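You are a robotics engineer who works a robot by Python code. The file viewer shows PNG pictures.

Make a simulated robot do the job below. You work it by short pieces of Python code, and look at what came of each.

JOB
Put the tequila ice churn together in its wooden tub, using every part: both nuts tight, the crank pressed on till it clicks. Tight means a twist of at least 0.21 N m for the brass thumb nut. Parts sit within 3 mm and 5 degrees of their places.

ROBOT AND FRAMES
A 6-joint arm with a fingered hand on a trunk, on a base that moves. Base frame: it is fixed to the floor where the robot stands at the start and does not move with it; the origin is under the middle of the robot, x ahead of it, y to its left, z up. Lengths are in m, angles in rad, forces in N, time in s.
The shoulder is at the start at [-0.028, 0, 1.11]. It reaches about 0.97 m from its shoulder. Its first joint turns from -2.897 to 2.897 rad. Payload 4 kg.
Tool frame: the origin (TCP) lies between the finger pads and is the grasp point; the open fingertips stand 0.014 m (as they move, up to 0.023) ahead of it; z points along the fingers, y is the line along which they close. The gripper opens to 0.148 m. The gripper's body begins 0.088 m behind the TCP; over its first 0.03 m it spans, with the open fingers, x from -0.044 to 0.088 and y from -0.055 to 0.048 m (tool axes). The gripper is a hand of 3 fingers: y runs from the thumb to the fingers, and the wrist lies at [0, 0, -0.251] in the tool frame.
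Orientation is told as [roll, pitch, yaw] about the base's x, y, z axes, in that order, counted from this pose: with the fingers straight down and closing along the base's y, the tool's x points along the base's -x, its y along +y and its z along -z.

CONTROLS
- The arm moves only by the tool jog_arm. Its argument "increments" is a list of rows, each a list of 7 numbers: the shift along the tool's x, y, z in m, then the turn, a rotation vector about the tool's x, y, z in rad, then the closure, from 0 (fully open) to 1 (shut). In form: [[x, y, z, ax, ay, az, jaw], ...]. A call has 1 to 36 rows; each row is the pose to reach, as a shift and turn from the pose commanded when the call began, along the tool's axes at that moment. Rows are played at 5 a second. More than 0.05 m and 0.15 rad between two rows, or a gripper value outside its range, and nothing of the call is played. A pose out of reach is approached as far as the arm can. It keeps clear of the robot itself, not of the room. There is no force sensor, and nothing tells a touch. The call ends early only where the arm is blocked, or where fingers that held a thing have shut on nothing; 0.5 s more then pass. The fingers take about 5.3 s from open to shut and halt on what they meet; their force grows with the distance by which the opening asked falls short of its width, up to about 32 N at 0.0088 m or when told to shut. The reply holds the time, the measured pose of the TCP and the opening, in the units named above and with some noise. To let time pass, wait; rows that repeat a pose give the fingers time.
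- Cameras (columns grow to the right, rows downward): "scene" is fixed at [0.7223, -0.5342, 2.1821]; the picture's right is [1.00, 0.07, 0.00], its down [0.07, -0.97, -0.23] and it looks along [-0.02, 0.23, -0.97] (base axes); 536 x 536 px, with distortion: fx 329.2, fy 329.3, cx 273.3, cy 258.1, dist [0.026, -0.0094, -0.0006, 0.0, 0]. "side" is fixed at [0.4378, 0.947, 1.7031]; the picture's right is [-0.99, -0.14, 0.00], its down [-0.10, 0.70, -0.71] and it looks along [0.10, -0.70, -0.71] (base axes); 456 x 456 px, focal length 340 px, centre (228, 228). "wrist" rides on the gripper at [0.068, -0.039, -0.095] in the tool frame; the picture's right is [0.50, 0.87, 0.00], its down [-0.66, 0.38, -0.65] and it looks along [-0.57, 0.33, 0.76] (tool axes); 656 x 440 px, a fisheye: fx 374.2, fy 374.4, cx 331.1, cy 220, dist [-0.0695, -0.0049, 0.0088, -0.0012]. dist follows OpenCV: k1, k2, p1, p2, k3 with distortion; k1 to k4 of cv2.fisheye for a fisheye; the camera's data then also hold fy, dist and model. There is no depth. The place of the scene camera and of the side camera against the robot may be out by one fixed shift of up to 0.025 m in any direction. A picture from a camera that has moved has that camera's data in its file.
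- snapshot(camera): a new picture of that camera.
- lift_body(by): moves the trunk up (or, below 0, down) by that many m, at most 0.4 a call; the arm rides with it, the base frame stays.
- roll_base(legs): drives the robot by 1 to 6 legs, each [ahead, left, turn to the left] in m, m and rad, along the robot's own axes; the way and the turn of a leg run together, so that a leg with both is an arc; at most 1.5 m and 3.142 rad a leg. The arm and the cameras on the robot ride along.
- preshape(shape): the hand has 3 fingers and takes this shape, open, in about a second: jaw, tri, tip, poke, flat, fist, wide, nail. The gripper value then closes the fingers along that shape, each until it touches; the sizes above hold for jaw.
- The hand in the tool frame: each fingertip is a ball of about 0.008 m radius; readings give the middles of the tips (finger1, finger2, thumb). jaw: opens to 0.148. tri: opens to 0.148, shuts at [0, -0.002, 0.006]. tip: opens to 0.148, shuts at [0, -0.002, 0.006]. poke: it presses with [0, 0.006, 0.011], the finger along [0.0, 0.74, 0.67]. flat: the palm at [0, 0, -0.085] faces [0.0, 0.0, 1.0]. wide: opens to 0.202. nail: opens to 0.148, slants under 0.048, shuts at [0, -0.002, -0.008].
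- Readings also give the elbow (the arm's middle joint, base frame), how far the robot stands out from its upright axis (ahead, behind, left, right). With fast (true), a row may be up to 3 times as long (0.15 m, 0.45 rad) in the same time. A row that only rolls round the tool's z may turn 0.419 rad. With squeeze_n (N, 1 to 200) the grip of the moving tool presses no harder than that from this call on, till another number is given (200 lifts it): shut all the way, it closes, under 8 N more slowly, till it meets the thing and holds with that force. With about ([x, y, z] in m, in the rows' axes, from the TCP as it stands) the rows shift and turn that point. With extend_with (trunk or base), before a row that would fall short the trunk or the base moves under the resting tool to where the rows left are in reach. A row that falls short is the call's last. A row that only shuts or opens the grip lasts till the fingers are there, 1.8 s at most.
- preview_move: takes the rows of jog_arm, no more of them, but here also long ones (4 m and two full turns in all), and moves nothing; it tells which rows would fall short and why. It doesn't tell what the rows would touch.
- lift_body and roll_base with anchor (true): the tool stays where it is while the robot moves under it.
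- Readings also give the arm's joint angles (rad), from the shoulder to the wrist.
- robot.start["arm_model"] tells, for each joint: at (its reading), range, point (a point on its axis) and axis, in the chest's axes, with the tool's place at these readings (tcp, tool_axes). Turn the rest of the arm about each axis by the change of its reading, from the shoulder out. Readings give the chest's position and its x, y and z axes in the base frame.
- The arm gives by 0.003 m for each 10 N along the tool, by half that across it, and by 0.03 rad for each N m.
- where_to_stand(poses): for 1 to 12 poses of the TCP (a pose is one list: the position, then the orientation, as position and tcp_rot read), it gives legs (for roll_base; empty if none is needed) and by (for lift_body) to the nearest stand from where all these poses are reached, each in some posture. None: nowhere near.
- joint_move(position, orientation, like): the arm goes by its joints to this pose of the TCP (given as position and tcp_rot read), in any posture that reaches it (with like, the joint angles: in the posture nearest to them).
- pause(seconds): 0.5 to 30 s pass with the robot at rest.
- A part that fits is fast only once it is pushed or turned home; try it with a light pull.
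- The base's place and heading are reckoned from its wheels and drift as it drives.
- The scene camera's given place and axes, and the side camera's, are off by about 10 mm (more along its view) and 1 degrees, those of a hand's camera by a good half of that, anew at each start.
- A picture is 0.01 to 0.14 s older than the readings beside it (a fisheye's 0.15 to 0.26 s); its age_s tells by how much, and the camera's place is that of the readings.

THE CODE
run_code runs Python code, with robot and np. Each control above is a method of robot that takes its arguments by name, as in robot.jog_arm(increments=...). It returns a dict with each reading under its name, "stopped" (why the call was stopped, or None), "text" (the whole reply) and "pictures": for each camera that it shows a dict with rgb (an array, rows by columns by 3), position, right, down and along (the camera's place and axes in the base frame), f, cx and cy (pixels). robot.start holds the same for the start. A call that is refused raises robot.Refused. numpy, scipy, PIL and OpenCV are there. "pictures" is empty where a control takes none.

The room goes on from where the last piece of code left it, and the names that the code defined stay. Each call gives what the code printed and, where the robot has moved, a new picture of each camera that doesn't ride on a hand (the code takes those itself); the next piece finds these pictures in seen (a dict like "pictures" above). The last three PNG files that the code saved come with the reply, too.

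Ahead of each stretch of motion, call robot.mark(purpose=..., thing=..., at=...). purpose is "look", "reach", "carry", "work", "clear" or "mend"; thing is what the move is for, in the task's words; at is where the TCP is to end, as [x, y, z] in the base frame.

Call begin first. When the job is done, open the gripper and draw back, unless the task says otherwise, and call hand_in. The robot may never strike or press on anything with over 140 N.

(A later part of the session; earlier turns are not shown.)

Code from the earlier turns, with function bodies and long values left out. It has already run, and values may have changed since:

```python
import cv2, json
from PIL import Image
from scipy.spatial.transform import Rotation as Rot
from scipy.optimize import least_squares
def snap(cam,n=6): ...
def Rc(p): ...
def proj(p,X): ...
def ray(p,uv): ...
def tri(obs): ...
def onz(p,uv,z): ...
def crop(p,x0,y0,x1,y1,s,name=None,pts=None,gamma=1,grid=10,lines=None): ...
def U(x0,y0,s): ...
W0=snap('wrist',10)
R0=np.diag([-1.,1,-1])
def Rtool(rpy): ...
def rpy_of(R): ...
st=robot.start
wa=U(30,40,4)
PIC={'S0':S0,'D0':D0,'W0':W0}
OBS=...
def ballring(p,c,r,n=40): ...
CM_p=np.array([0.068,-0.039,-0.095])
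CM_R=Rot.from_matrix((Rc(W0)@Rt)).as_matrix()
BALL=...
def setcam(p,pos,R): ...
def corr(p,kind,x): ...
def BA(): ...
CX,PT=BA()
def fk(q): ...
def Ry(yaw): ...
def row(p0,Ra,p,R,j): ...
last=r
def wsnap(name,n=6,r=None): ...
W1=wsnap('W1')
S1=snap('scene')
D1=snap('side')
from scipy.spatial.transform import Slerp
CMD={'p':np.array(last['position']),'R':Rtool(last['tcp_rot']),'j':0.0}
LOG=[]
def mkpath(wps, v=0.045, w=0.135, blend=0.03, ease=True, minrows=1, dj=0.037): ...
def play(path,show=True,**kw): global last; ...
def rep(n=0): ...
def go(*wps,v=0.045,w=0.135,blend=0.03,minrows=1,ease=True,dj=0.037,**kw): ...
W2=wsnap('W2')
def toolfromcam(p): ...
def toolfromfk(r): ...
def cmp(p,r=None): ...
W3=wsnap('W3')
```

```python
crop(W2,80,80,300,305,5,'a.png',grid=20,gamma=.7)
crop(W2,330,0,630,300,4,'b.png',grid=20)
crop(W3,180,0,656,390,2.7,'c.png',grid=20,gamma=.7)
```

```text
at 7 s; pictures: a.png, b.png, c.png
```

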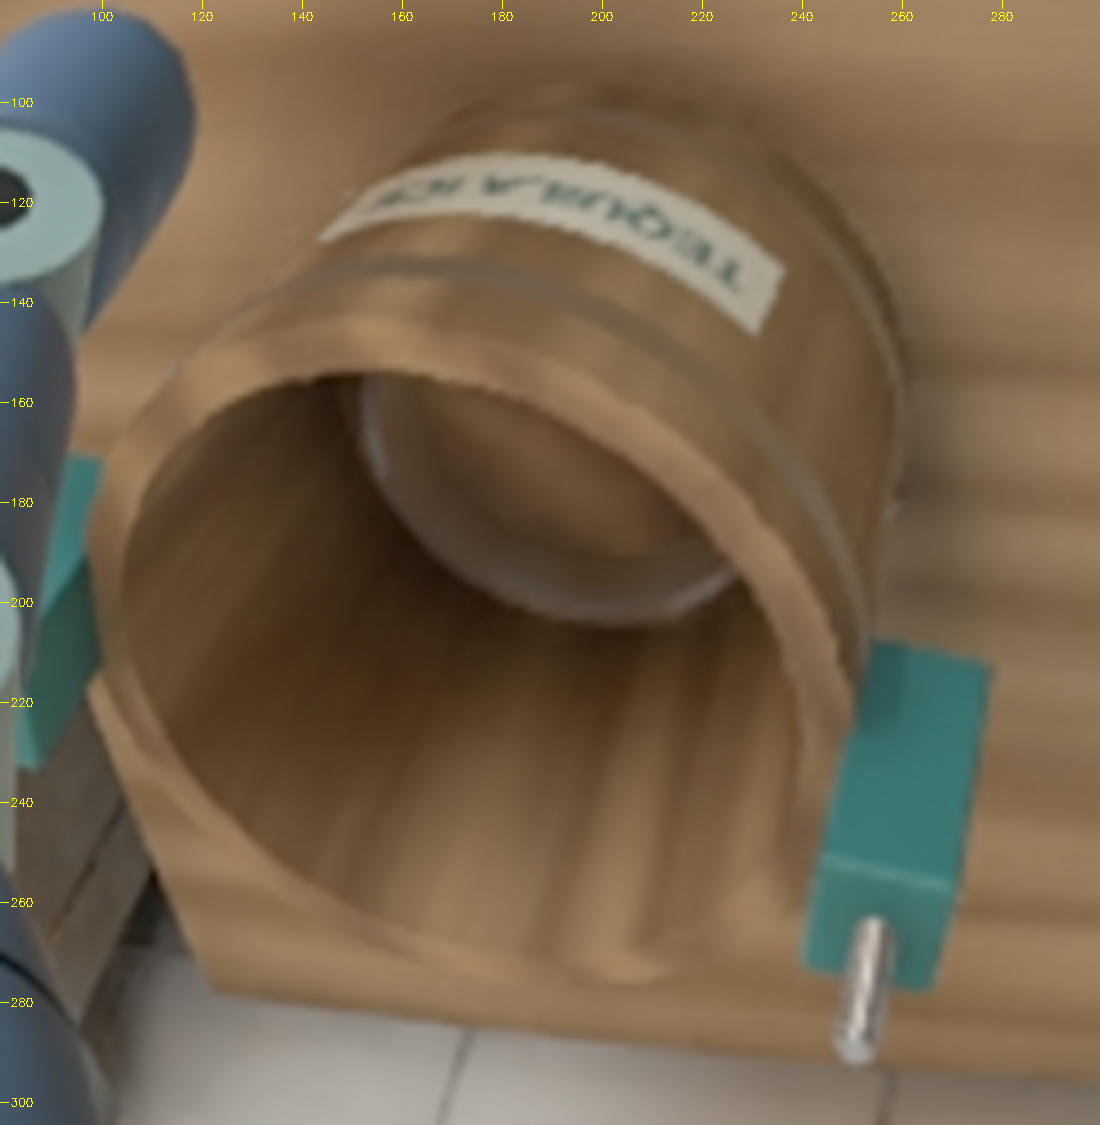

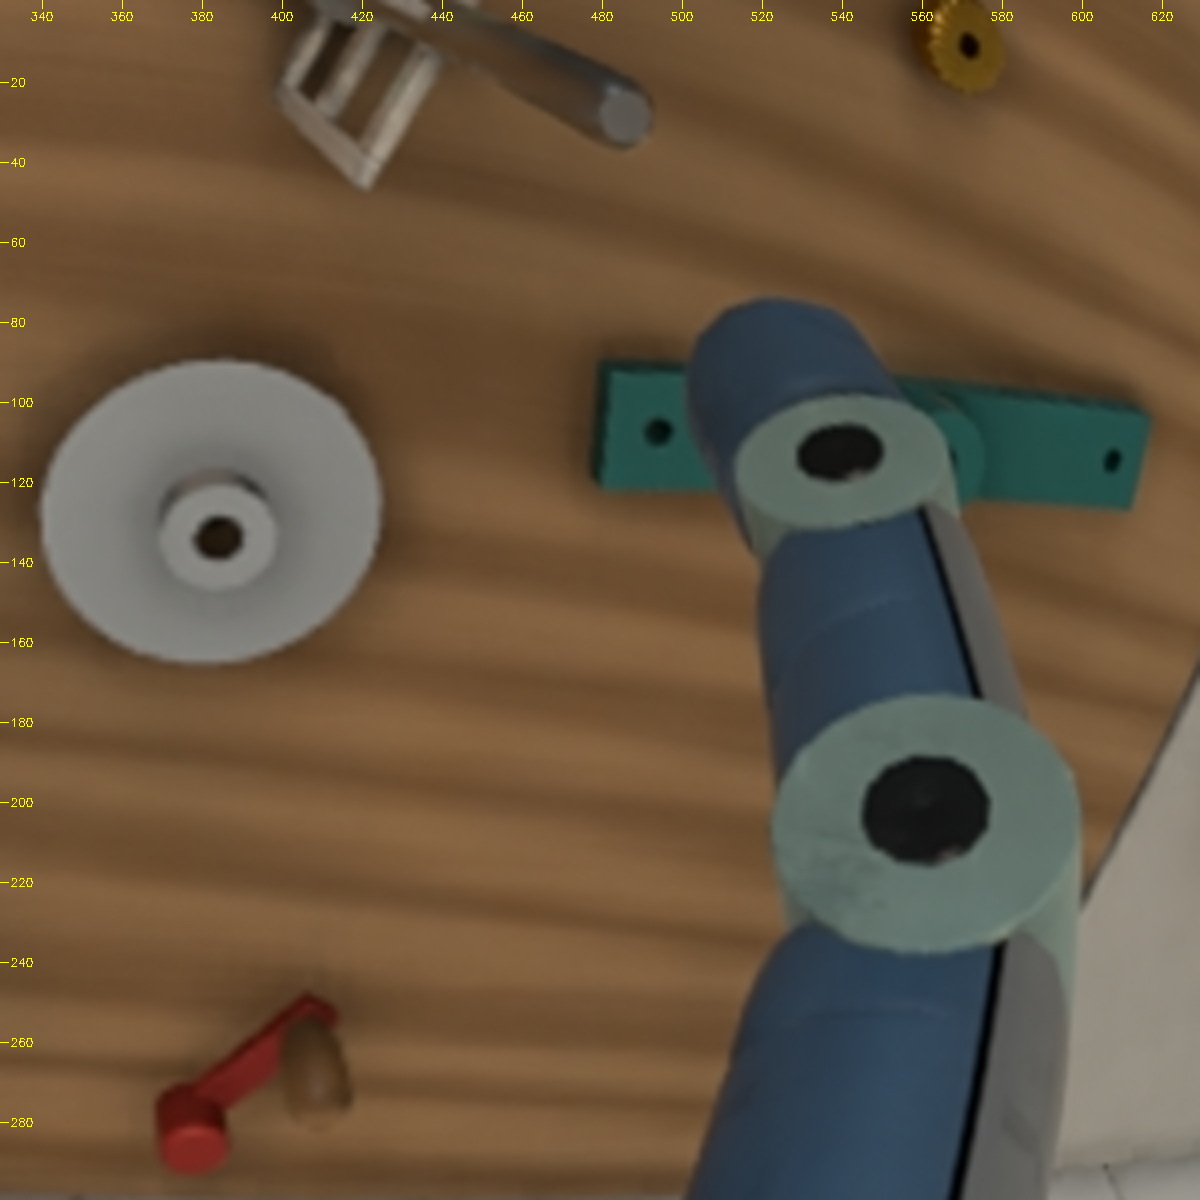

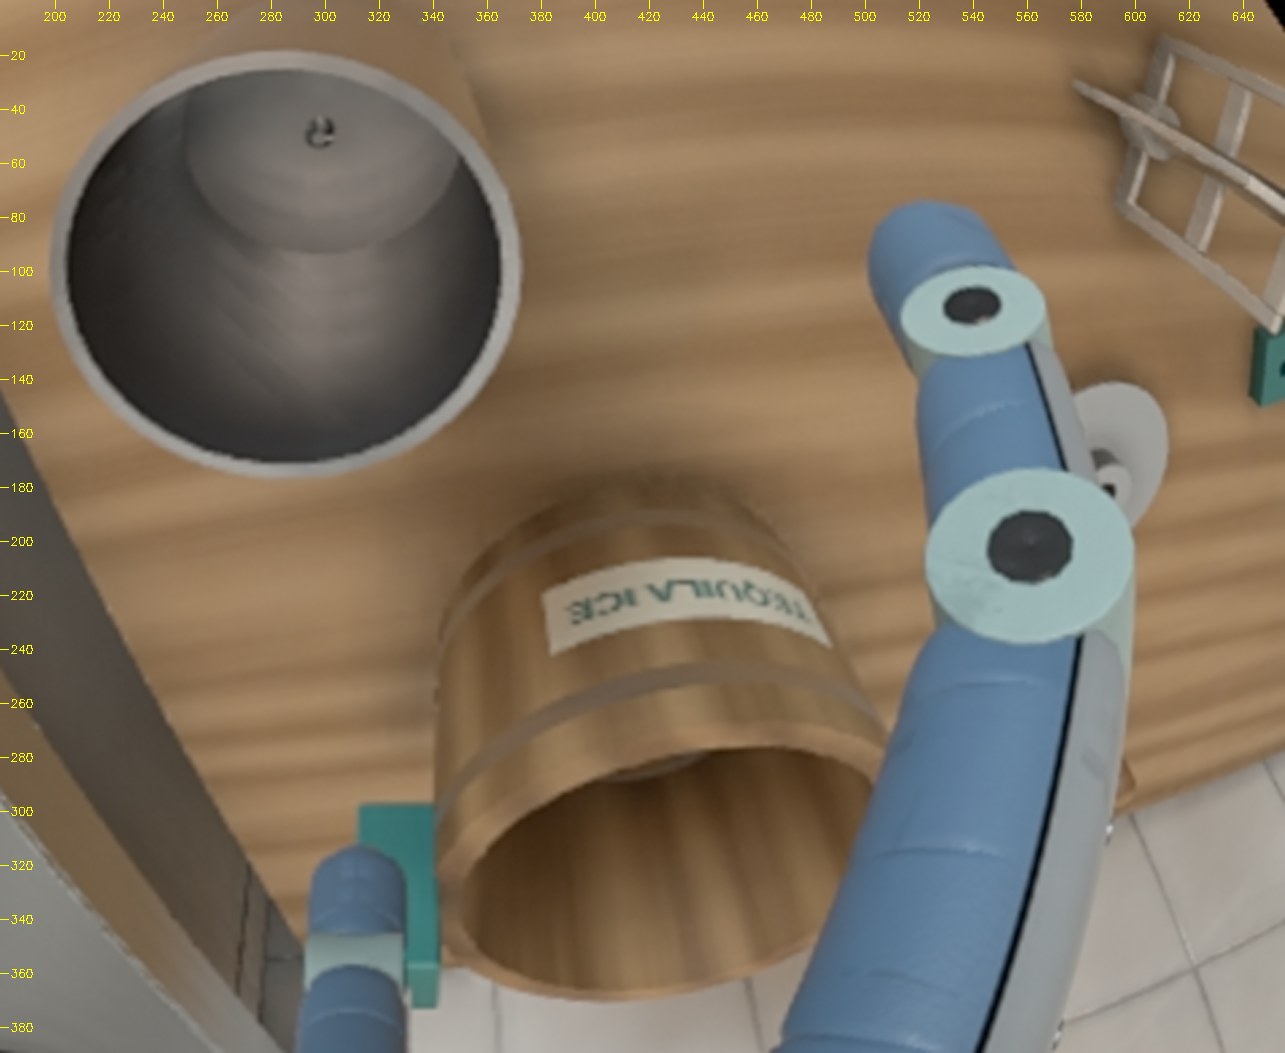

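```python
from scipy.ndimage import map_coordinates, gaussian_filter
def fuse(p,r):
    a,A=toolfromcam(p);b,B=toolfromfk(r);c=np.array(r['position']);Cc=Rtool(r['tcp_rot'])
    p['tp']=0.3*a+0.4*b+0.3*c; p['tR']=Rot.from_matrix([A,B,Cc]).mean([.25,.4,.35]).as_matrix(); p['r']={k:v for k,v in r.items() if k!='pictures'}
fuse(W0,st);fuse(W2,W2['r']);fuse(W3,W3['r'])
def add(n,Uf,**kw):
    for k,uv in kw.items(): OBS.setdefault(k,[]); OBS[k]=[o for o in OBS[k] if o[0]!=n]+[(n,Uf(*uv))]
add('W1',U(0,0,5),lid=(1007,101),studP=(123,577),nutB=(140,672),hub=(937,1003),knob=(1052,945),labTP=(342,38),labBP=(411,15),lPa=(178,422),lPb=(252,463),lPc=(231,587),lPa0=(344,312),lPb0=(413,347))
add('W1',U(290,0,5),brM=(174,58),brC=(611,172),brP=(965,279))
add('W2',U(80,80,5),studP=(856,1050),labTP=(758,336),labBP=(786,268),labTM=(320,243),lPa=(823,857),lPb=(957,885),lPc=(932,993),lPa0=(871,640),lPb0=(993,666))
add('W2',U(330,0,4),lid=(218,538),dash=(624,116),nutA=(969,46),brM=(658,431),brP=(1112,461),hub=(194,1149),knob=(319,1108))
w3=U(180,0,2.7)
add('W3',w3,labTM=(550,656),labBM=(543,594),labTP=(833,648))
add('W0',wa,labTM=(337,695),labBM=(372,644),labTP=(572,810),labBP=(589,750))
PAR={'wt':CX[0:3].copy(),'wr':CX[3:6].copy(),'St':CX[6:9]+CX[18:21],'Sr':CX[9:12].copy(),'Dt':CX[12:15]+CX[18:21],'Dr':CX[15:18].copy(),'rb':np.array([0.0089])}
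PRI={'wt':(0,.005),'wr':(0,.009),'St':(0,.02),'Sr':(0,.02),'Dt':(0,.02),'Dr':(0,.02),'rb':(.0085,.0007)}
POSESD={'W0':[.006,.006,.001,.0015,.0015,.01],'W1':[.002,.002,.001,.002,.002,.002]}
def cam(n,P=None):
    P=P or PAR; p=PIC[n]
    if n[0]=='W':
        e=P.get('e'+n,np.zeros(6)); tp=p['tp']+e[:3]; tR=Rot.from_rotvec(e[3:]).as_matrix()@p['tR']
        q=setcam(p,tp+tR@(CM_p+P['wt']),(CM_R@Rot.from_rotvec(P['wr']).as_matrix())@tR.T); q['tp']=tp;q['tR']=tR; return q
    return setcam(p,p['position']+P[n[0]+'t'],Rc(p)@Rot.from_rotvec(P[n[0]+'r']).as_matrix())
def camrays(p,uvs):
    q=setcam(p,np.zeros(3),np.eye(3)); return np.array([ray(q,uv) for uv in uvs])
def circ(c,r,n=90,a0=0,a1=2*np.pi,R=np.eye(3)):
    t=np.linspace(a0,a1,n); return np.array(c)+r*np.stack([np.cos(t),np.sin(t),0*t],1)@R.T
def circres(p,dc,c,r):
    d=dc@Rc(p); o=p['position']; s=(c[2]-o[2])/d[:,2]; X=o+d*s[:,None]; v=X[:,:2]-c[:2]; rr=np.linalg.norm(v,axis=1)
    rad=np.c_[v/rr[:,None],0*rr]; tan=np.c_[-rad[:,1],rad[:,0],0*rr]; nn=np.cross(d,tan); nn/=np.linalg.norm(nn,axis=1)[:,None]
    return (rr-r)*np.abs((nn*rad).sum(1))/s*p['f']
CIR={}
def addc(key,n,uvs,fn,sd=0.5): CIR[key,n]=(n,camrays(PIC[n],uvs),fn,sd,np.array(uvs))
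def edges(p,curve,k=4,sign=0,minq=4,chan=None,sig=.6):
    im=p['rgb'].astype(np.float32); uv=np.array(curve); t=np.gradient(uv,axis=0); t/=np.linalg.norm(t,axis=1)[:,None]; nn=np.c_[t[:,1],-t[:,0]]
    if np.mean(((uv-uv.mean(0))*nn).sum(1))<0: nn=-nn
    ims=[im[...,c] for c in range(3)] if chan is None else [im@np.array(chan,np.float32)]
    ims=[gaussian_filter(a,sig) for a in ims]
    s=np.arange(-k,k+.01,.1); out=[]
    for a,b in zip(uv,nn):
        q=a+s[:,None]*b
        if q.min()<1 or q[:,0].max()>im.shape[1]-2 or q[:,1].max()>im.shape[0]-2: continue
        g=np.array([map_coordinates(I,[q[:,1]+.5*b[1],q[:,0]+.5*b[0]],order=1)-map_coordinates(I,[q[:,1]-.5*b[1],q[:,0]-.5*b[0]],order=1) for I in ims])
        m=np.sqrt((g**2).mean(0)) if sign==0 else sign*g.mean(0)
        m=gaussian_filter(m,3); i=m.argmax()
        if m[i]>minq and 2<i<len(s)-3: out.append(q[i])
    return np.array(out)
EXTRA={'lvl':lambda P:[(P['brP'][2]-P['brM'][2])/.0003,(P['studP'][2]-P['studM'][2])/.0003,(P['nutA'][2]-P['nutB'][2])/.0003]+list(((P['brP']+P['brM'])/2-P['brC'])[:2]/.0002)+list((((P['studP']+P['studM'])/2)[:2]-P['tub'][:2])/.0002)+[(np.linalg.norm(P['brP']-P['brM'])-np.linalg.norm(P['studP']-P['studM']))/.0002]+list(((P['lPa']+P['lPc'])/2-P['studP'])[:2]/.0005)}
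def solve(show=None,detail=False):
    for k in OBS:
        if k not in PAR: PAR[k]=tri([(cam(n),uv) for n,uv in OBS[k]])[0]
    used=set([n for o in OBS.values() for n,_ in o]+[c[0] for c in CIR.values()]+[b[0] for b in BALL])
    for n in used:
        if n[0]=='W' and 'e'+n not in PAR: PAR['e'+n]=np.zeros(6)
        if n[0]=='W': PRI['e'+n]=(0,np.array(POSESD.get(n,[.0006]*3+[.0012]*3)))
    keys=list(PAR); ix=np.r_[0,np.cumsum([len(PAR[k]) for k in keys])]
    un=lambda v:{k:v[ix[i]:ix[i+1]] for i,k in enumerate(keys)}
    BR=[(n,i,camrays(PIC[n],uvs)) for n,i,uvs in BALL]
    byc={n:([k for k in OBS for m,uv in OBS[k] if m==n],np.array([uv for k in OBS for m,uv in OBS[k] if m==n])) for n in used}
    def res(v,det=False):
        P=un(v); Cs={n:cam(n,P) for n in used}; r={}
        for n,(ks,uvs) in byc.items():
            if ks:
                e=(proj(Cs[n],[P[k] for k in ks])-uvs)/.4
                for k,ee in zip(ks,e): r[k,n]=ee
        for n,i,dc in BR:
            p=Cs[n]; c=p['tp']+p['tR']@p['tips'][i]-p['position']; r['ball',n,i]=(np.linalg.norm(np.cross(dc@Rc(p),c),axis=1)-P['rb'][0])/.0008
        for key,(n,dc,fn,sd,_) in CIR.items():
            c,rr=fn(P); r[key]=circres(Cs[n],dc,np.array(c),rr)/sd
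        for k,(m,s) in PRI.items():
            if k in P: r['pri',k]=(P[k]-m)/s
        for k,fn in EXTRA.items(): r['x',k]=np.array(fn(P))
        return r if det else np.concatenate(list(r.values()))
    s=least_squares(res,np.concatenate([PAR[k] for k in keys]),loss='soft_l1',f_scale=1.5,x_scale='jac',max_nfev=40)
    PAR.update({k:v.copy() for k,v in un(s.x).items()}); sd=un(np.sqrt(np.diag(np.linalg.pinv(s.jac.T@s.jac))))
    print('cost',s.cost,len(s.fun))
    for k in (show or keys): print(k,PAR[k],'+-',np.round(sd[k]*1e3,1))
    for k,e in res(s.x,True).items():
        if np.sqrt(np.mean(e**2))>(1.8): print('  big',k,np.round(e[:12],1))
PAR['tub']=np.array([.72,.181,.925,.068]);PAR['ring']=np.array([.83,.048]);PAR['canr']=np.array([.042,.039]);PAR['tubo']=np.array([.075])
u2=U(80,80,5)
addc('tubi','W2',[u2(*a) for a in [(122,580),(140,495),(200,420),(300,377),(380,370),(480,386),(600,440),(700,517),(750,585),(785,665)]],lambda P:(P['tub'][:3],P['tub'][3]),.7)
addc('tubi','W3',[w3(*a) for a in [(460,905),(490,845),(560,797),(650,762),(760,745),(850,760),(880,776)]],lambda P:(P['tub'][:3],P['tub'][3]),.7)
addc('tubo','W3',[w3(*a) for a in [(470,970),(540,994),(620,1001),(700,992),(780,967)]],lambda P:(P['tub'][:3],P['tubo'][0]),.7)
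fring=lambda P:(np.r_[P['tub'][:2],P['ring'][0]],P['ring'][1])
addc('ring','W2',[u2(*a) for a in [(360,400),(372,470),(420,535),(500,597),(610,627),(690,614),(738,580)]],fring,.7)
fco=lambda P:(P['can'],P['canr'][0]);fci=lambda P:(P['can'],P['canr'][1])
addc('cano','W3',[w3(*a) for a in [(50,268),(285,50),(521,268),(290,478)]],fco)
addc('cani','W3',[w3(*a) for a in [(66,268),(285,69),(502,268),(290,463)]],fci)
solve(['wt'])
for n in ['W3','W2']:
    c=cam(n)
    e=edges(c,proj(c,circ(*fci(PAR),40)),3,sign=1);addc('cani',n,e,fci,.6)
c=cam('W3');addc('cano','W3',edges(c,proj(c,circ(*fco(PAR),40)),2.5,sign=1,chan=[1,0,-1]),fco,.6)
solve()
def ov(n,box,s,name=None,fns=(),gamma=.7,extra=(),pts=None):
    c=cam(n); L=[proj(c,circ(*v[2](PAR))) for v in CIR.values() if v[0]==n]+[proj(c,circ(*f(PAR))) for f in fns]+[proj(c,e) for e in extra]
    pp=[uv for v in CIR.values() if v[0]==n for uv in v[4]]
    if pts is not None: pp+=list(proj(c,pts))
    return crop(c,*box,s,name,lines=L,pts=pp,gamma=gamma,grid=20)
ov('W3',(180,0,656,390),2.7,'a.png',[fring]);ov('W2',(20,0,300,305),4,'b.png');ov('S0',(200,130,345,230),8,'c.png',[fring,fco,lambda P:(P['tub'][:3],P['tub'][3])]);
```

```text
cost 39.96182329912216 251
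wt [0.0028 0.0077 0.0008] +- [0.5 0.5 0.8]
  big ('labTM', 'W2') [-2.3  3.2]
cost 45.34896203604371 343
wt [0.0027 0.0076 0.0007] +- [0.5 0.5 0.8]
wr [ 0.0035 -0.0035  0.0026] +- [1.9 2.3 2.6]
St [0.0026 0.0075 0.0358] +- [7.5 5.9 9.7]
Sr [ 0.0033  0.0283 -0.0108] +- [4.8 5.1 3.6]
Dt [-0.0052  0.0168  0.0133] +- [5.  5.2 5.1]
Dr [-0.0092 -0.0048 -0.0125] +- [5.  4.8 3.4]
rb [0.0087] +- [0.4]
tub [0.7214 0.1722 0.9211 0.0759] +- [1.5 0.8 1.4 0.5]
ring [0.8267 0.0561] +- [2.9 1.5]
canr [0.0455 0.0419] +- [0.3 0.3]
tubo [0.0856] +- [1.2]
brP [0.5135 0.6791 0.8052] +- [1.6 2.2 2.1]
brC [0.5438 0.5883 0.8217] +- [1.4 1.8 2.1]
brM [0.574  0.4974 0.8052] +- [1.4 1.5 2.1]
nutA [0.4147 0.5465 0.8099] +- [1.3 1.7 2.1]
lid [0.6401 0.3786 0.8164] +- [1.4 1.1 2. ]
dash [0.4799 0.3693 0.9812] +- [0.8 1.  1.4]
studP [0.729  0.2676 0.9804] +- [1.6 0.9 1.3]
hub [0.8897 0.4514 0.8165] +- [2.6 1.7 2.1]
knob [0.831  0.4767 0.842 ] +- [2.3 1.7 2.1]
studM [0.7138 0.0768 0.9803] +- [1.8 1.  1.3]
can [0.504  0.0692 0.9201] +- [0.8 0.8 1.5]
nutB [0.9122 0.1323 0.81  ] +- [2.9 2.  2.1]
labTP [0.6572 0.2245 0.8736] +- [1.3 0.8 1.6]
labBP [0.659  0.2229 0.842 ] +- [1.5 0.9 2. ]
lPa [0.7135 0.256  0.951 ] +- [1.6 0.9 1.6]
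lPb [0.7142 0.2806 0.9519] +- [1.7 0.9 1.6]
lPc [0.7437 0.2791 0.9527] +- [1.8 0.9 1.5]
lPa0 [0.7141 0.2557 0.8884] +- [1.9 1.  2.2]
lPb0 [0.7135 0.281  0.8913] +- [1.7 0.9 1.9]
labTM [0.6517 0.1282 0.8732] +- [1.8 0.8 2. ]
labBM [0.6532 0.129  0.8428] +- [2.3 0.9 2.6]
eW2 [ 0.0001  0.0001  0.0003 -0.0005  0.0001  0.0001] +- [0.5 0.6 0.5 1.1 1.1 1. ]
eW3 [ 0.0001  0.0002 -0.0003  0.001  -0.0001 -0.0009] +- [0.5 0.6 0.6 1.4 1.1 1.3]
eW1 [-0.0009 -0.0032 -0.0003 -0.0008  0.0004  0.0013] +- [1.  1.4 0.7 1.8 1.7 1.5]
eW0 [-0.0079 -0.0076  0.0002 -0.0001 -0.0003  0.0048] +- [1.2 1.  0.7 1.2 1.3 1.8]
  big ('labTM', 'W2') [-2.2  2.5]
at 7 s; pictures: a.png, b.png, c.png
```

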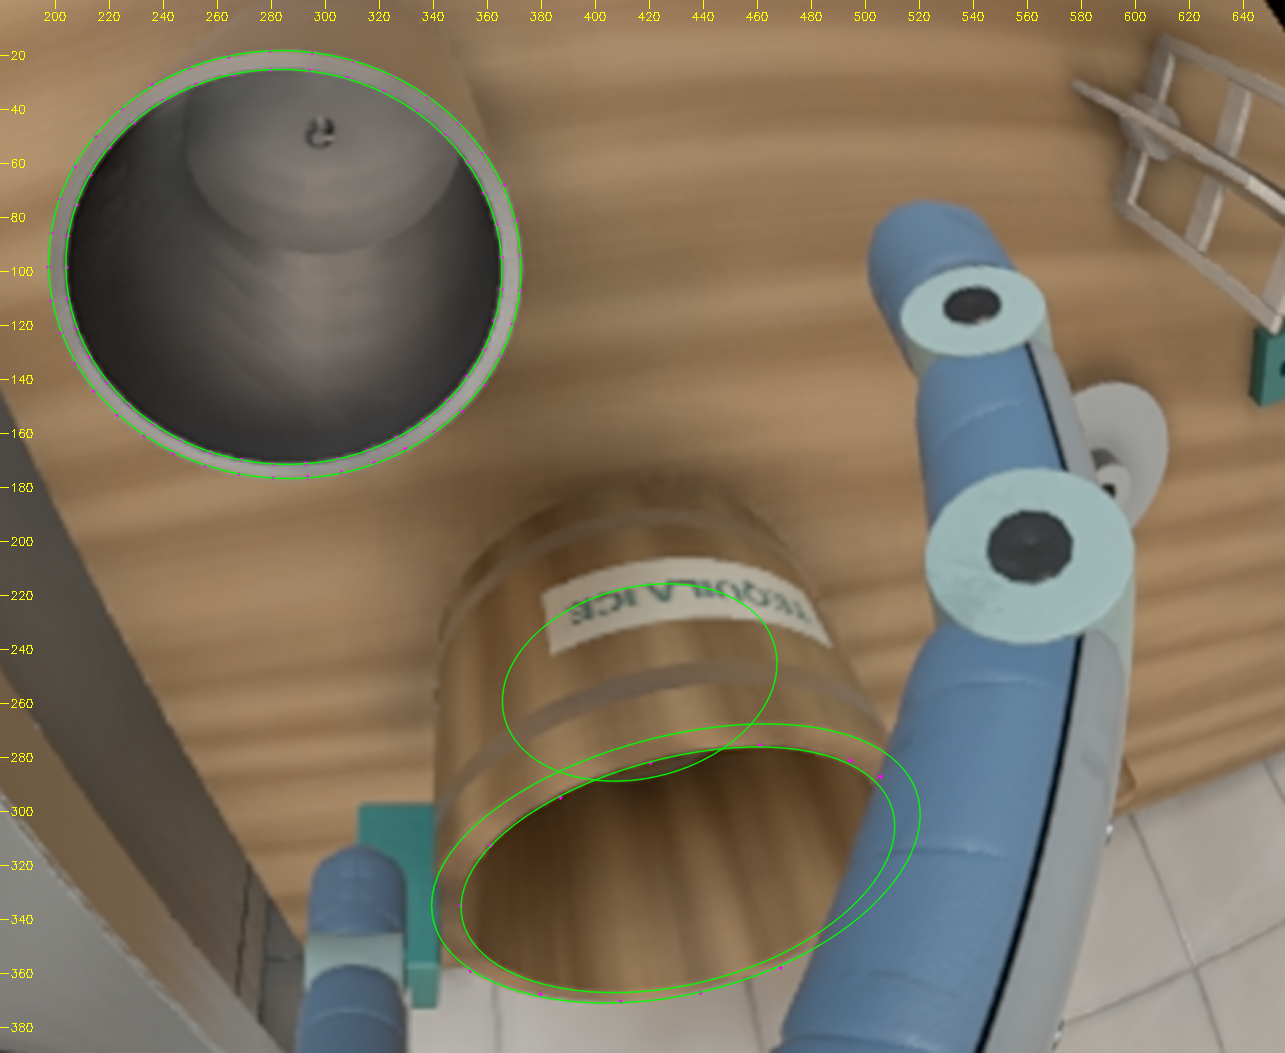

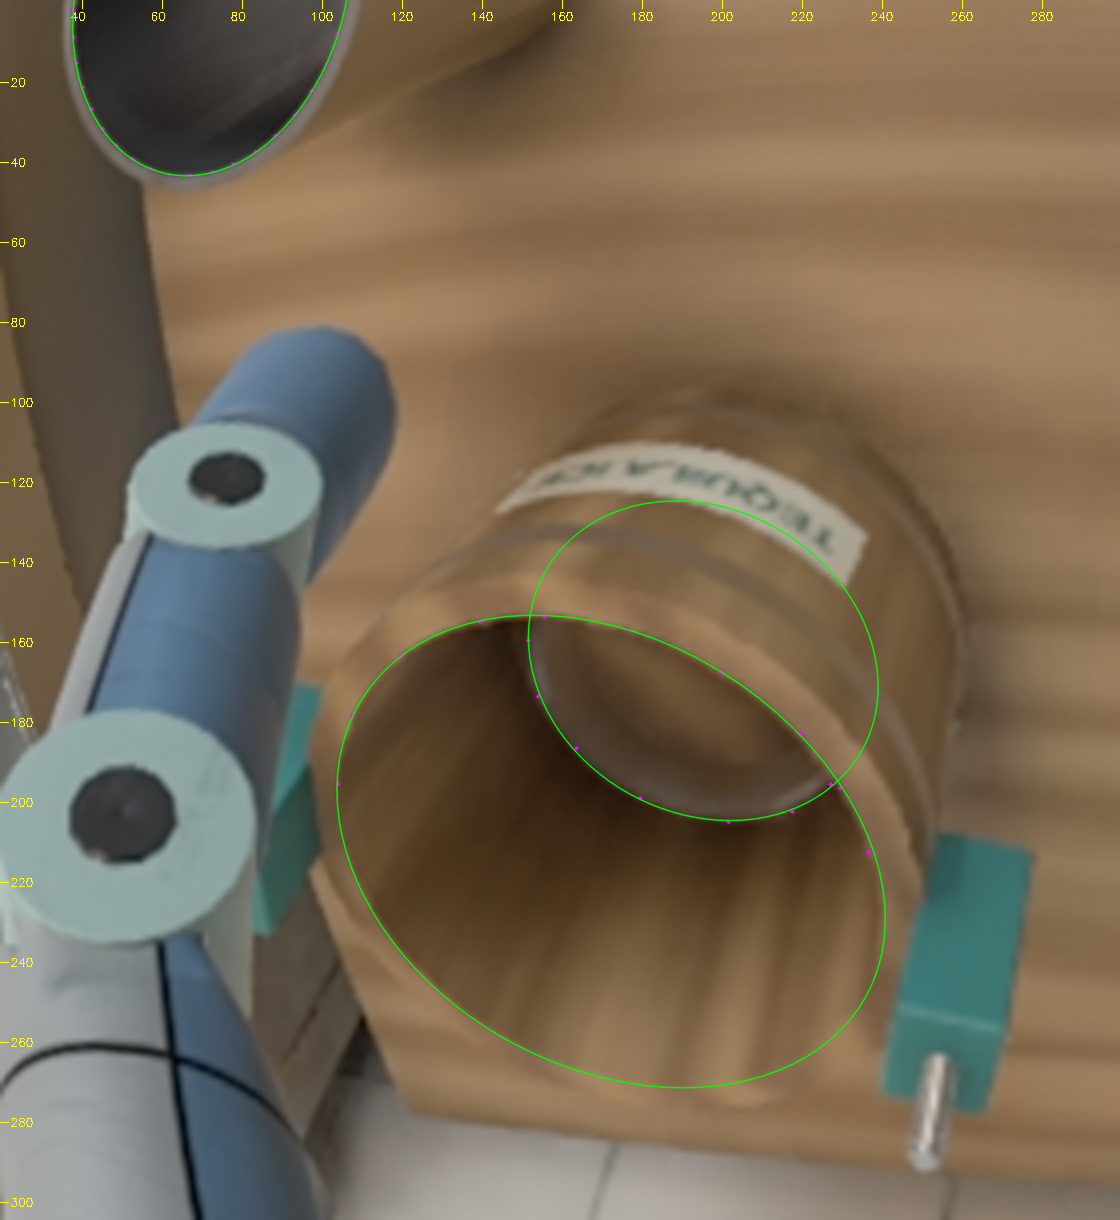

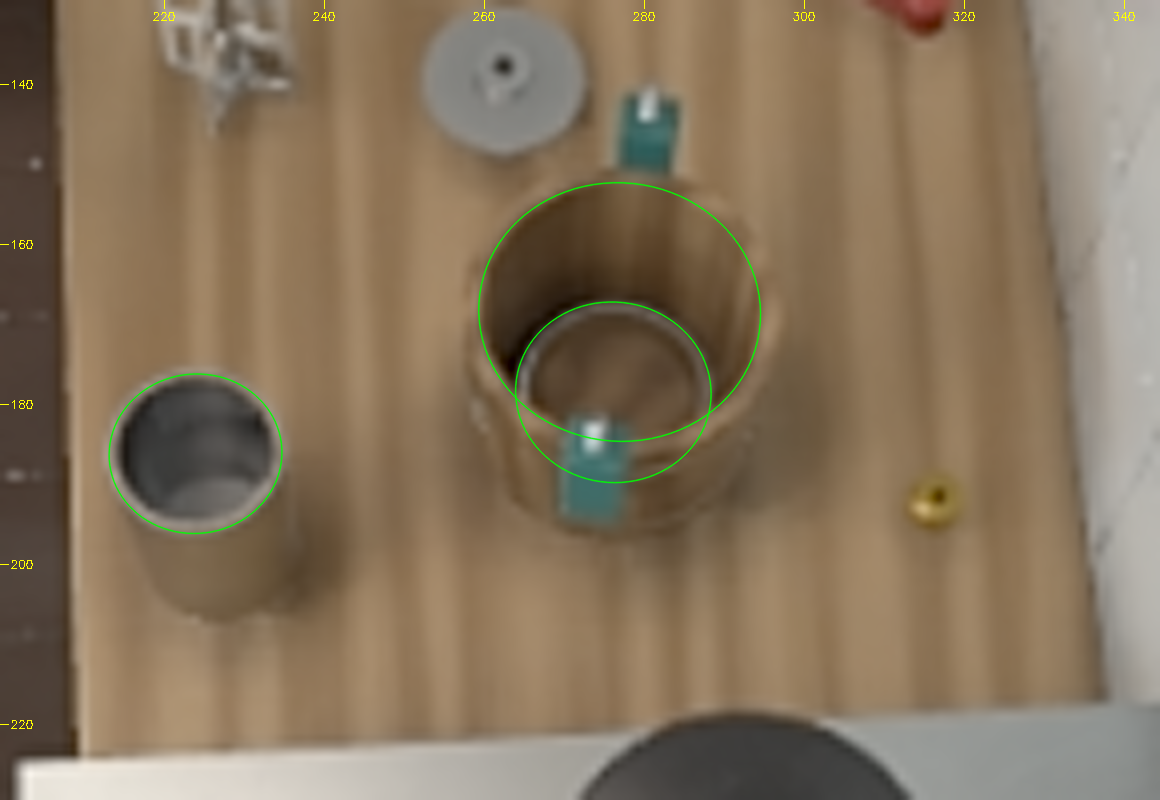

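```python
def wsnap(name,n=6):
    p=snap('wrist',n); p['tips']=np.array(last['fingertips']); fuse(p,last); PIC[name]=p
    print(name,'fused',p['tp'],rpy_of(p['tR']),'minus cmd mm',np.round((p['tp']-CMD['p'])*1e3,1),np.round(Rot.from_matrix(p['tR']@CMD['R'].T).as_rotvec(),4)); return p
def sync(p,a=0.7):
    CMD['p']=CMD['p']+a*(p['tp']-CMD['p']); CMD['R']=Rot.from_rotvec(a*Rot.from_matrix(p['tR']@CMD['R'].T).as_rotvec()).as_matrix()@CMD['R']
JW=lambda w:1-w/0.148
sync(cam('W3'),0.9)
robot.mark(purpose='reach',thing='can',at=[0.504,0.069,0.908])
path=mkpath([([0.504,0.0692,0.95],-0.59,JW(.125)),([0.504,0.0692,0.908],None,JW(.104))],v=0.03)
path+=[(path[-1][0],path[-1][1],JW(.077))]
play(path,squeeze_n=25)
W4=wsnap('W4');crop(W4,0,0,656,440,2,'a.png',grid=50);cmp(W4)
```

```text
rows 11 t 10.2 stopped None | cmd [0.504  0.0692 0.908 ] [ 0.    0.   -0.59] 0.48
  read [0.5053, 0.0678, 0.9101] [-0.001, -0.002, -0.592] w 0.0767 d mm [ 1.3 -1.4  2.1] drot [-0.0019 -0.0011 -0.002 ]
  tips [[0.0406, 0.0236, 0.0062], [-0.0408, 0.0225, 0.0053], [0.0, -0.0463, 0.0058]] q [0.524, 0.148, 0.0, 2.45, 0.173, 0.422, -1.651] trunk [-0.261, 0.056]
W4 fused [0.506  0.0684 0.9089] [-0.002  -0.0011 -0.5921] minus cmd mm [ 2.  -0.8  0.9] [-0.0023  0.0002 -0.0021]
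 cam  [0.5078 0.0681 0.908 ] [-0.0031 -0.0003 -0.5924]
 fk   [0.5052 0.0691 0.9087] [-0.0023 -0.0007 -0.592 ]
 read [0.5053, 0.0678, 0.9101] [-0.001, -0.002, -0.592] chest [0.2014, 0.2202, 1.1144] [0.1455, 0.0008, 0.9894]
at 10 s; pictures: scene, side, a.png
```

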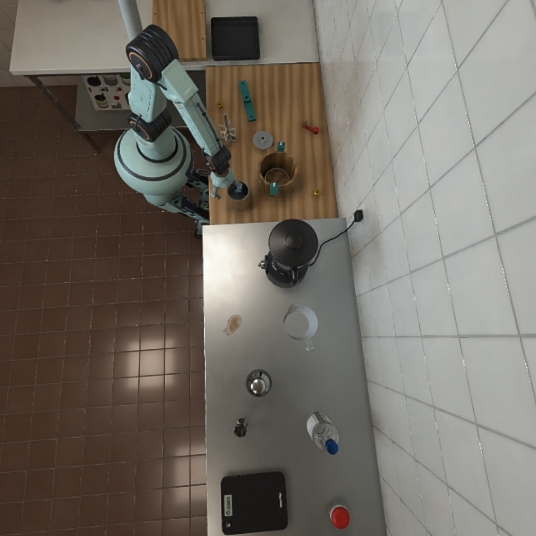

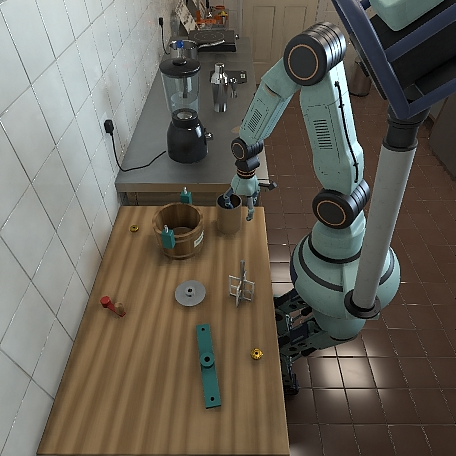

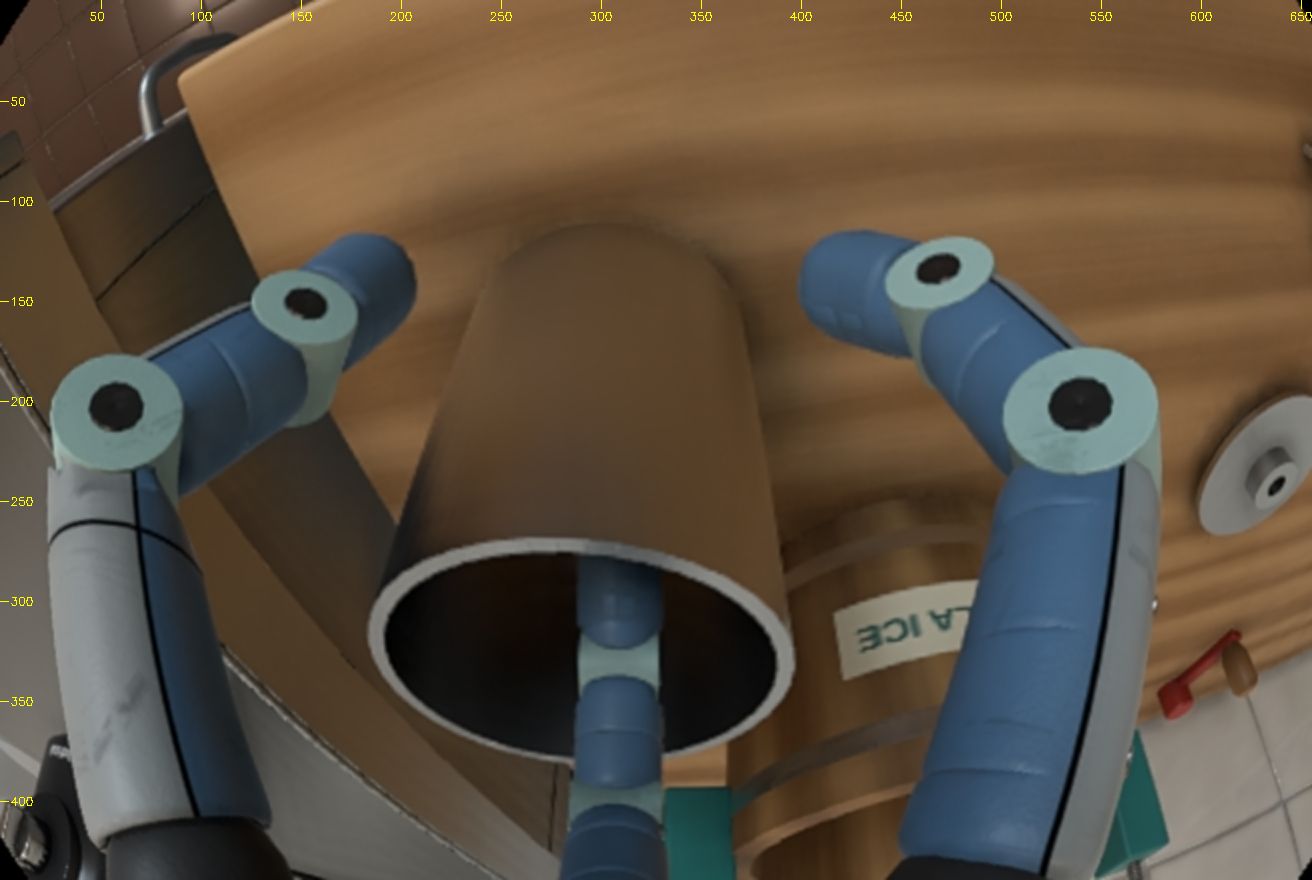

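```python
for p,R,j in path: print(p,rpy_of(R),round(j,3))
print(last['text'])
c=cam('W4');u=U(0,0,2)
pts=[u(*a) for a in [(368,633),(400,577),(480,547),(560,537),(680,552),(770,603),(795,660),(770,715),(700,748),(540,760),(440,725)]]
def fitc(c,pts,z=None,r=None,x0=None):
    dc=camrays(c,pts)
    if z is not None:
        X=np.array([onz(c,q,z) for q in pts]); m=X.mean(0)
        if r is None:
            s=least_squares(lambda v:circres(c,dc,np.r_[v[:2],z],v[2]),[m[0],m[1],np.linalg.norm(X-m,axis=1).mean()],loss='soft_l1',f_scale=.5,x_scale=.001); return np.r_[s.x[:2],z],s.x[2],np.sqrt(np.mean(s.fun**2))
        s=least_squares(lambda v:circres(c,dc,np.r_[v[:2],z],r),m[:2] if x0 is None else x0[:2],loss='soft_l1',f_scale=.5,x_scale=.001); return np.r_[s.x[:2],z],r,np.sqrt(np.mean(s.fun**2))
    s=least_squares(lambda v:circres(c,dc,v,r),x0,loss='soft_l1',f_scale=.5,x_scale=.001); return s.x,r,np.sqrt(np.mean(s.fun**2))
print(fitc(c,pts,z=.92),fitc(c,pts,r=.0453,x0=[.56,.07,.92]))
PIC['D4']=snap('side');PIC['S4']=snap('scene')
Image.fromarray(np.hstack([crop(PIC['D4'],190,150,290,250,7),crop(PIC['S4'],190,130,290,230,7)])).save('b.png')
crop(c,0,0,656,440,2,'a.png',lines=[ballring(c,c['tp']+c['tR']@t,.0087) for t in c['tips']],grid=50);
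```

```text
[0.5079 0.0824 0.9955] [ 0.0008  0.0005 -0.5928] 0.017
[0.507  0.0792 0.9845] [ 0.0006  0.0004 -0.5921] 0.05
[0.506  0.076  0.9734] [ 0.0004  0.0003 -0.5914] 0.084
[0.5052 0.0733 0.9627] [ 0.0002  0.0001 -0.5908] 0.118
[0.5046 0.0713 0.9524] [ 0.      0.     -0.5901] 0.151
[0.5042 0.0698 0.9417] [ 0.    0.   -0.59] 0.185
[0.504  0.0692 0.9314] [ 0.    0.   -0.59] 0.218
[0.504  0.0692 0.9214] [ 0.    0.   -0.59] 0.252
[0.504  0.0692 0.9115] [ 0.    0.   -0.59] 0.286
[0.504  0.0692 0.908 ] [ 0.    0.   -0.59] 0.297
[0.504  0.0692 0.908 ] [ 0.    0.   -0.59] 0.48
clock: 10.2
position: [0.5053, 0.0678, 0.9101]
tcp_rot: [-0.001, -0.002, -0.592]
grip_width: 0.0767
shape: jaw
fingertips: [[0.0406, 0.0236, 0.0062], [-0.0408, 0.0225, 0.0053], [0.0, -0.0463, 0.0058]]
joint angles: [0.524, 0.148, 0.0, 2.45, 0.173, 0.422, -1.651]
elbow: [0.3626, 0.1756, 1.4585]
joints allow a turn about the tool's z of: [4.712, -1.222]
trunk travel left (down, up): [-0.261, 0.056]
robot x, y, heading: [0.2552, 0.2184, 0.007]
stands out: [0.323, 0.287, 0.329, 0.26]
chest position: [0.2014, 0.2202, 1.1144]
chest axes: [[0.9893, 0.0053, -0.1455], [-0.0053, 1.0, 0.0], [0.1455, 0.0008, 0.9894]]
(array([0.5687, 0.055 , 0.92  ]), np.float64(0.04698136350947108), np.float64(1.1783716236574815)) (array([0.5637, 0.0559, 0.923 ]), 0.0453, np.float64(1.1783715697048758))
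at 10 s; pictures: b.png, a.png
```

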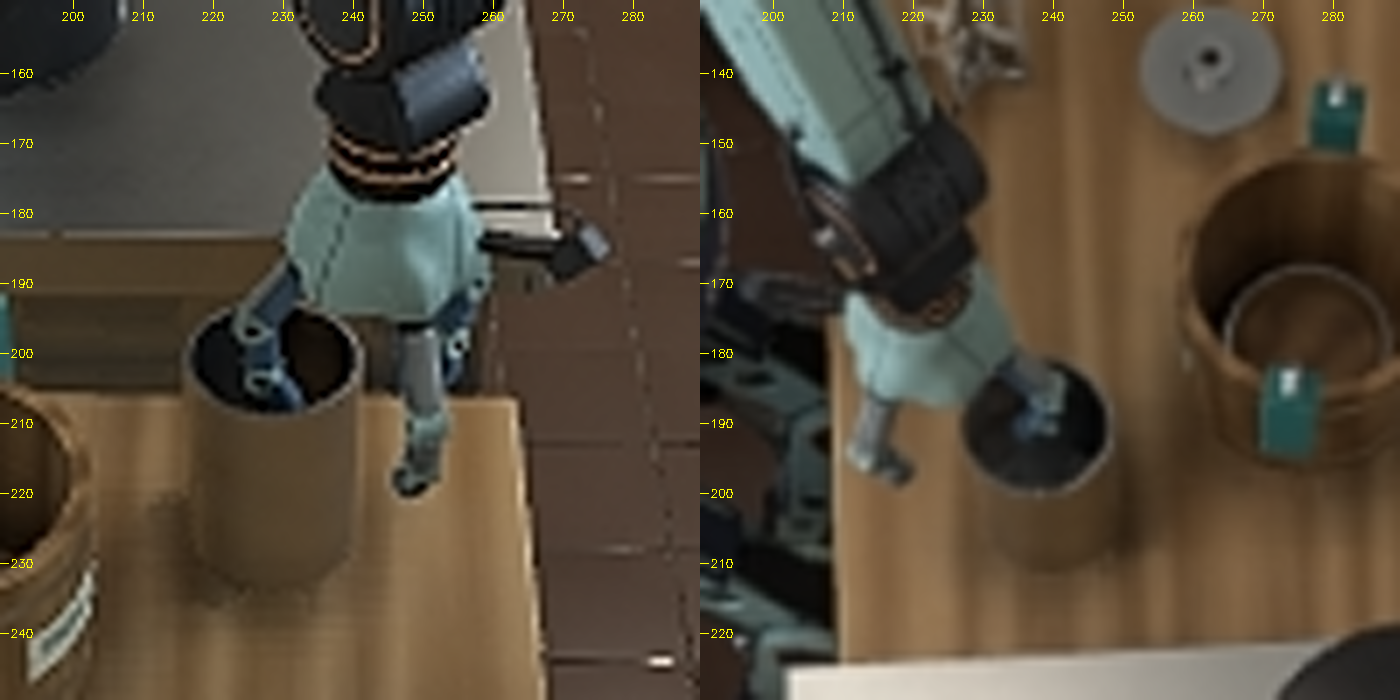

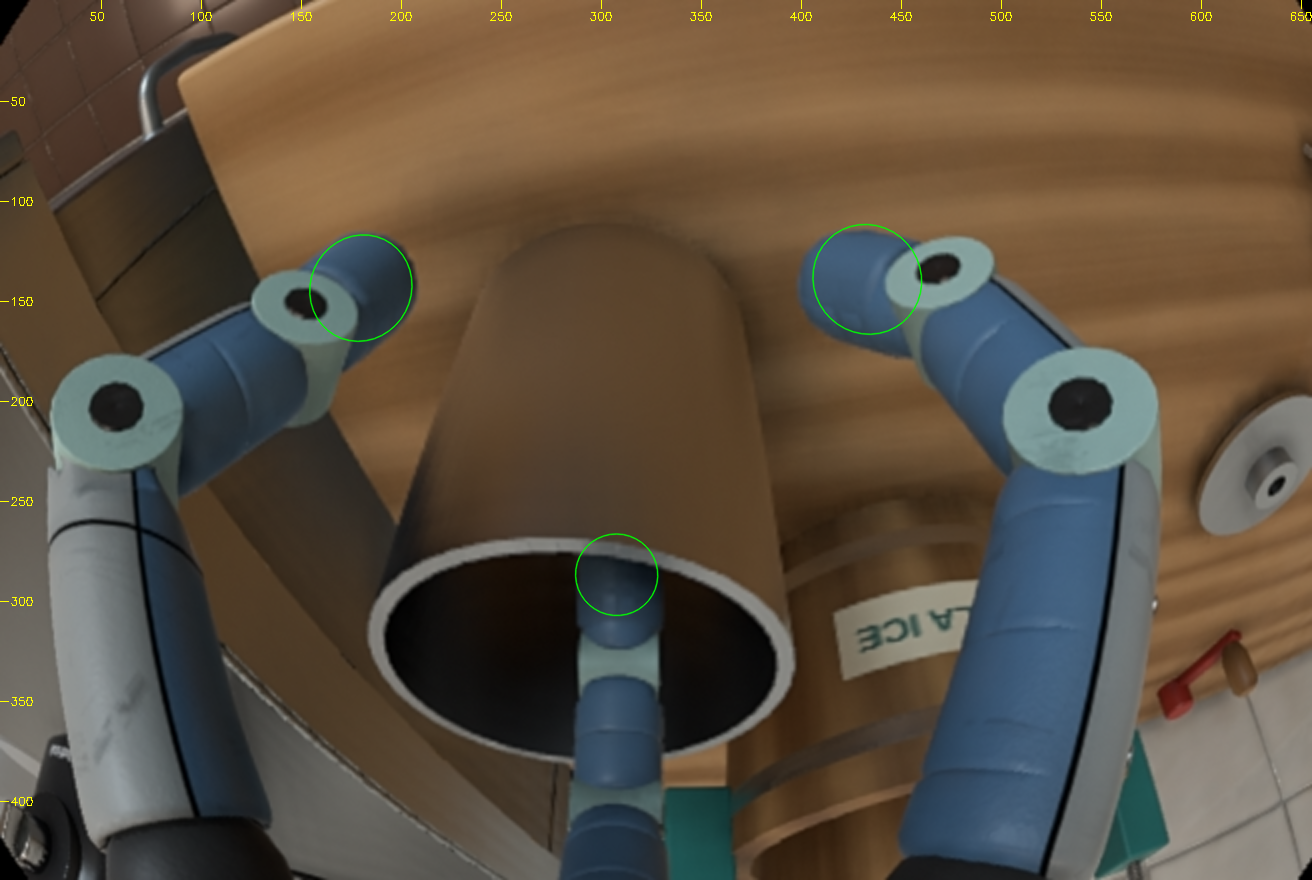

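```python
sync(W4,0.7)
robot.mark(purpose='mend',thing='can',at=[0.566,0.055,0.955])
go(([0.508,0.068,0.962],-0.59,JW(.10)),([0.566,0.055,0.955],None,JW(.122)),v=0.025,blend=0.018)
W5=wsnap('W5');crop(W5,0,0,656,440,2,'a.png',grid=50);cmp(W5)
```

```text
rows 10 t 12.6 stopped None | cmd [0.566 0.055 0.955] [ 0.    0.   -0.59] 0.176
  read [0.5663, 0.0557, 0.9556] [-0.001, 0.0, -0.592] w 0.1223 d mm [0.3 0.7 0.6] drot [-0.0008  0.0006 -0.002 ]
  tips [[0.0588, 0.0351, 0.006], [-0.0595, 0.0336, 0.0061], [0.0002, -0.0687, 0.0066]] q [0.482, 0.141, 0.0, 2.234, 0.11, 0.641, -1.539] trunk [-0.261, 0.056]
W5 fused [0.5659 0.0556 0.9547] [-0.002   0.0005 -0.5925] minus cmd mm [-0.1  0.6 -0.3] [-0.0014  0.0015 -0.0025]
 cam  [0.5657 0.0546 0.954 ] [-0.0037  0.0007 -0.5931]
 fk   [0.5657 0.0562 0.9546] [-0.0019  0.0008 -0.5926]
 read [0.5663, 0.0557, 0.9556] [-0.001, 0.0, -0.592] chest [0.2014, 0.2202, 1.1144] [0.1454, 0.0008, 0.9894]
at 13 s; pictures: scene, side, a.png
```

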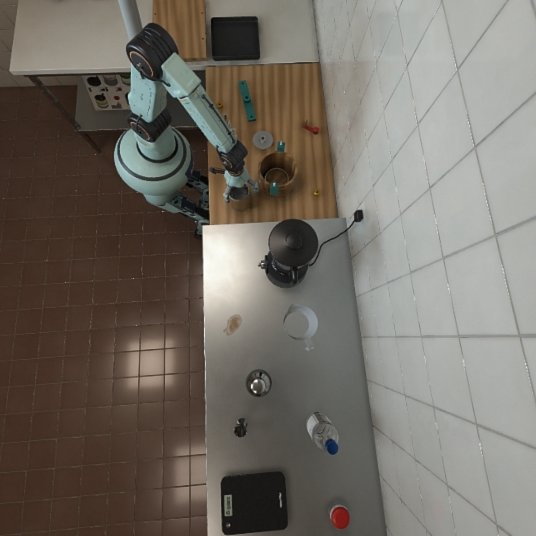

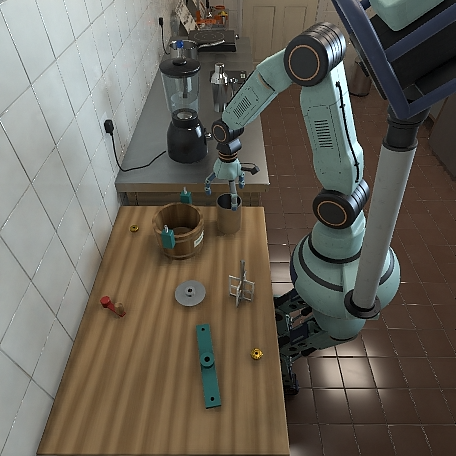

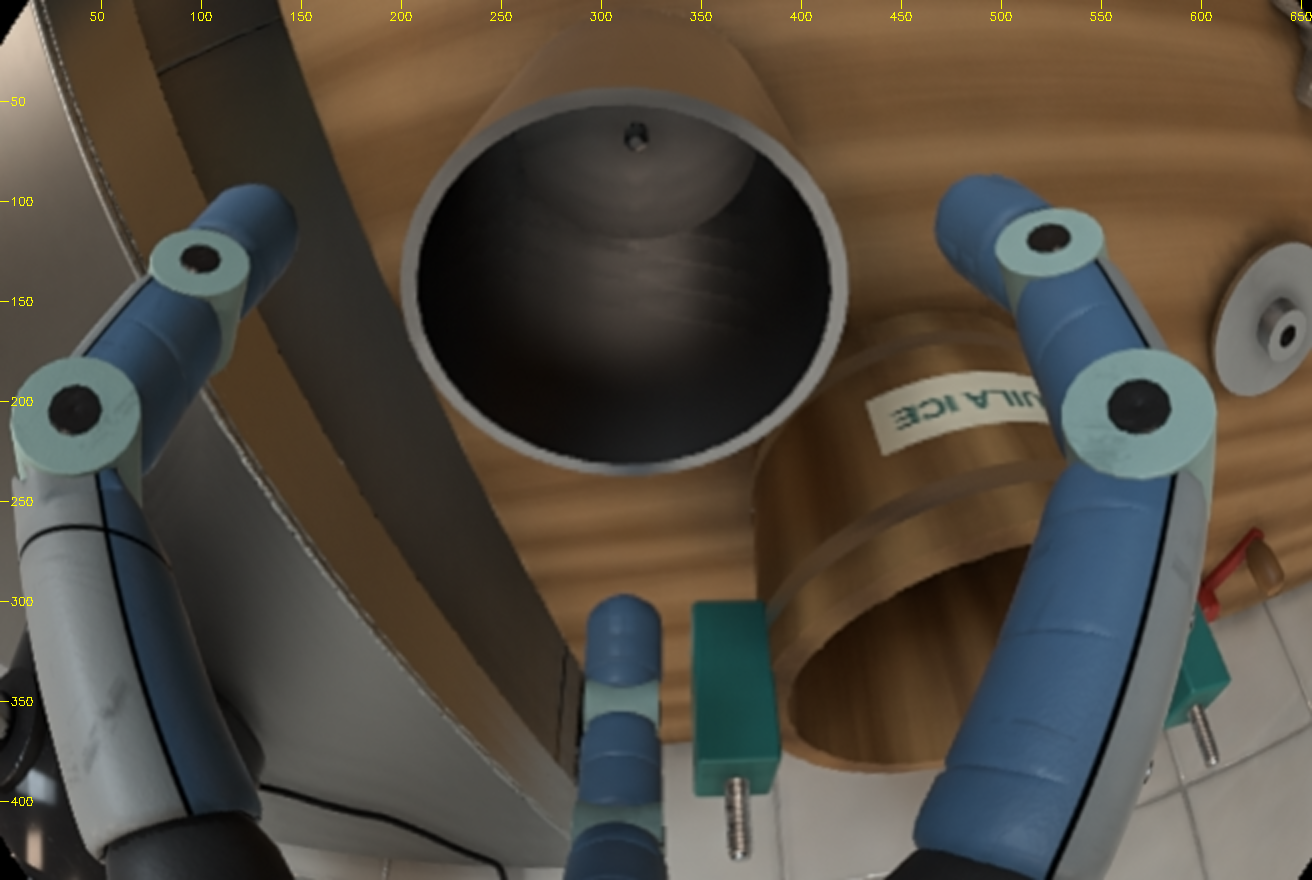

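```python
PATCH={}
def patches(items,name,h=16,s=10,cols=4,gamma=.8):
    ims=[];PATCH.clear()
    for i,(n,k,X) in enumerate(items):
        c=cam(n); X=PAR[k] if X is None else np.array(X)
        u,v=proj(c,X)[0] if len(X)==3 else X
        x0=int(np.clip(round(u)-h,0,c['rgb'].shape[1]-2*h));y0=int(np.clip(round(v)-h,0,c['rgb'].shape[0]-2*h))
        im=crop(c,x0,y0,x0+2*h,y0+2*h,s,pts=[(u,v)],grid=0,gamma=gamma); cv2.putText(im,n+' '+k,(4,14),0,.5,(255,255,0),1); ims.append(im)
        PATCH[i]=(n,k,x0,y0)
    while len(ims)%cols: ims.append(ims[0]*0)
    Image.fromarray(np.vstack([np.hstack(ims[i:i+cols]) for i in range(0,len(ims),cols)])).save(name); PATCH['g']=(2*h*s,s,cols)
def pick(*XY):
    W,s,cols=PATCH['g']
    for X,Y in XY:
        n,k,x0,y0=PATCH[int(Y//W)*cols+int(X//W)]; add(n,U(x0,y0,s),**{k:(X%W,Y%W)})
PAR['can2']=np.array([.566,.055,.92])
fco2=lambda P:(np.r_[P['can2'][:2],P['can'][2]],P['canr'][0]);fci2=lambda P:(np.r_[P['can2'][:2],P['can'][2]],P['canr'][1]);PRI['can2']=(PAR['can2'].copy(),1)
c=cam('W5');cc,_,_=fitc(c,[u(*a) for a in [(416,278),(625,105),(833,278),(630,464)]],r=.0419,x0=[.566,.055,.92]);print(cc)
addc('cani','W5',edges(c,proj(c,circ(cc,.0419,40)),3,sign=1),fci2,.7)
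addc('cano','W5',edges(c,proj(c,circ(cc,.0453,40)),2.5,sign=1,chan=[1,0,-1]),fco2,.7)
c=cam('W4');cc,_,_=fitc(c,[u(*a) for a in [(385,633),(555,553),(777,660),(530,752),(700,740)]],r=.0419,x0=[.566,.055,.92]);print(cc)
e=edges(c,proj(c,circ(cc,.0419,40)),3,sign=1);e=e[(e[:,0]<283)|(e[:,0]>337)];addc('cani','W4',e,fci2,.7)
patches([('W5','studM',None),('W5','studP',None),('W5','lid',None),('W5','labTM',None),('W5','labBM',None),('W5','lPb',None),('W5','lPa',None),('W5','knob',None),('W4','lid',None),('W4','labTM',None),('W4','labBM',None),('W4','hub',None),('W4','knob',None),('W4','lPb',None),('W4','lPb0',None),('W2','studP',None)],'a.png')
```

```text
[0.5643 0.0566 0.922 ]
[0.5653 0.0553 0.922 ]
at 13 s; pictures: a.png
```

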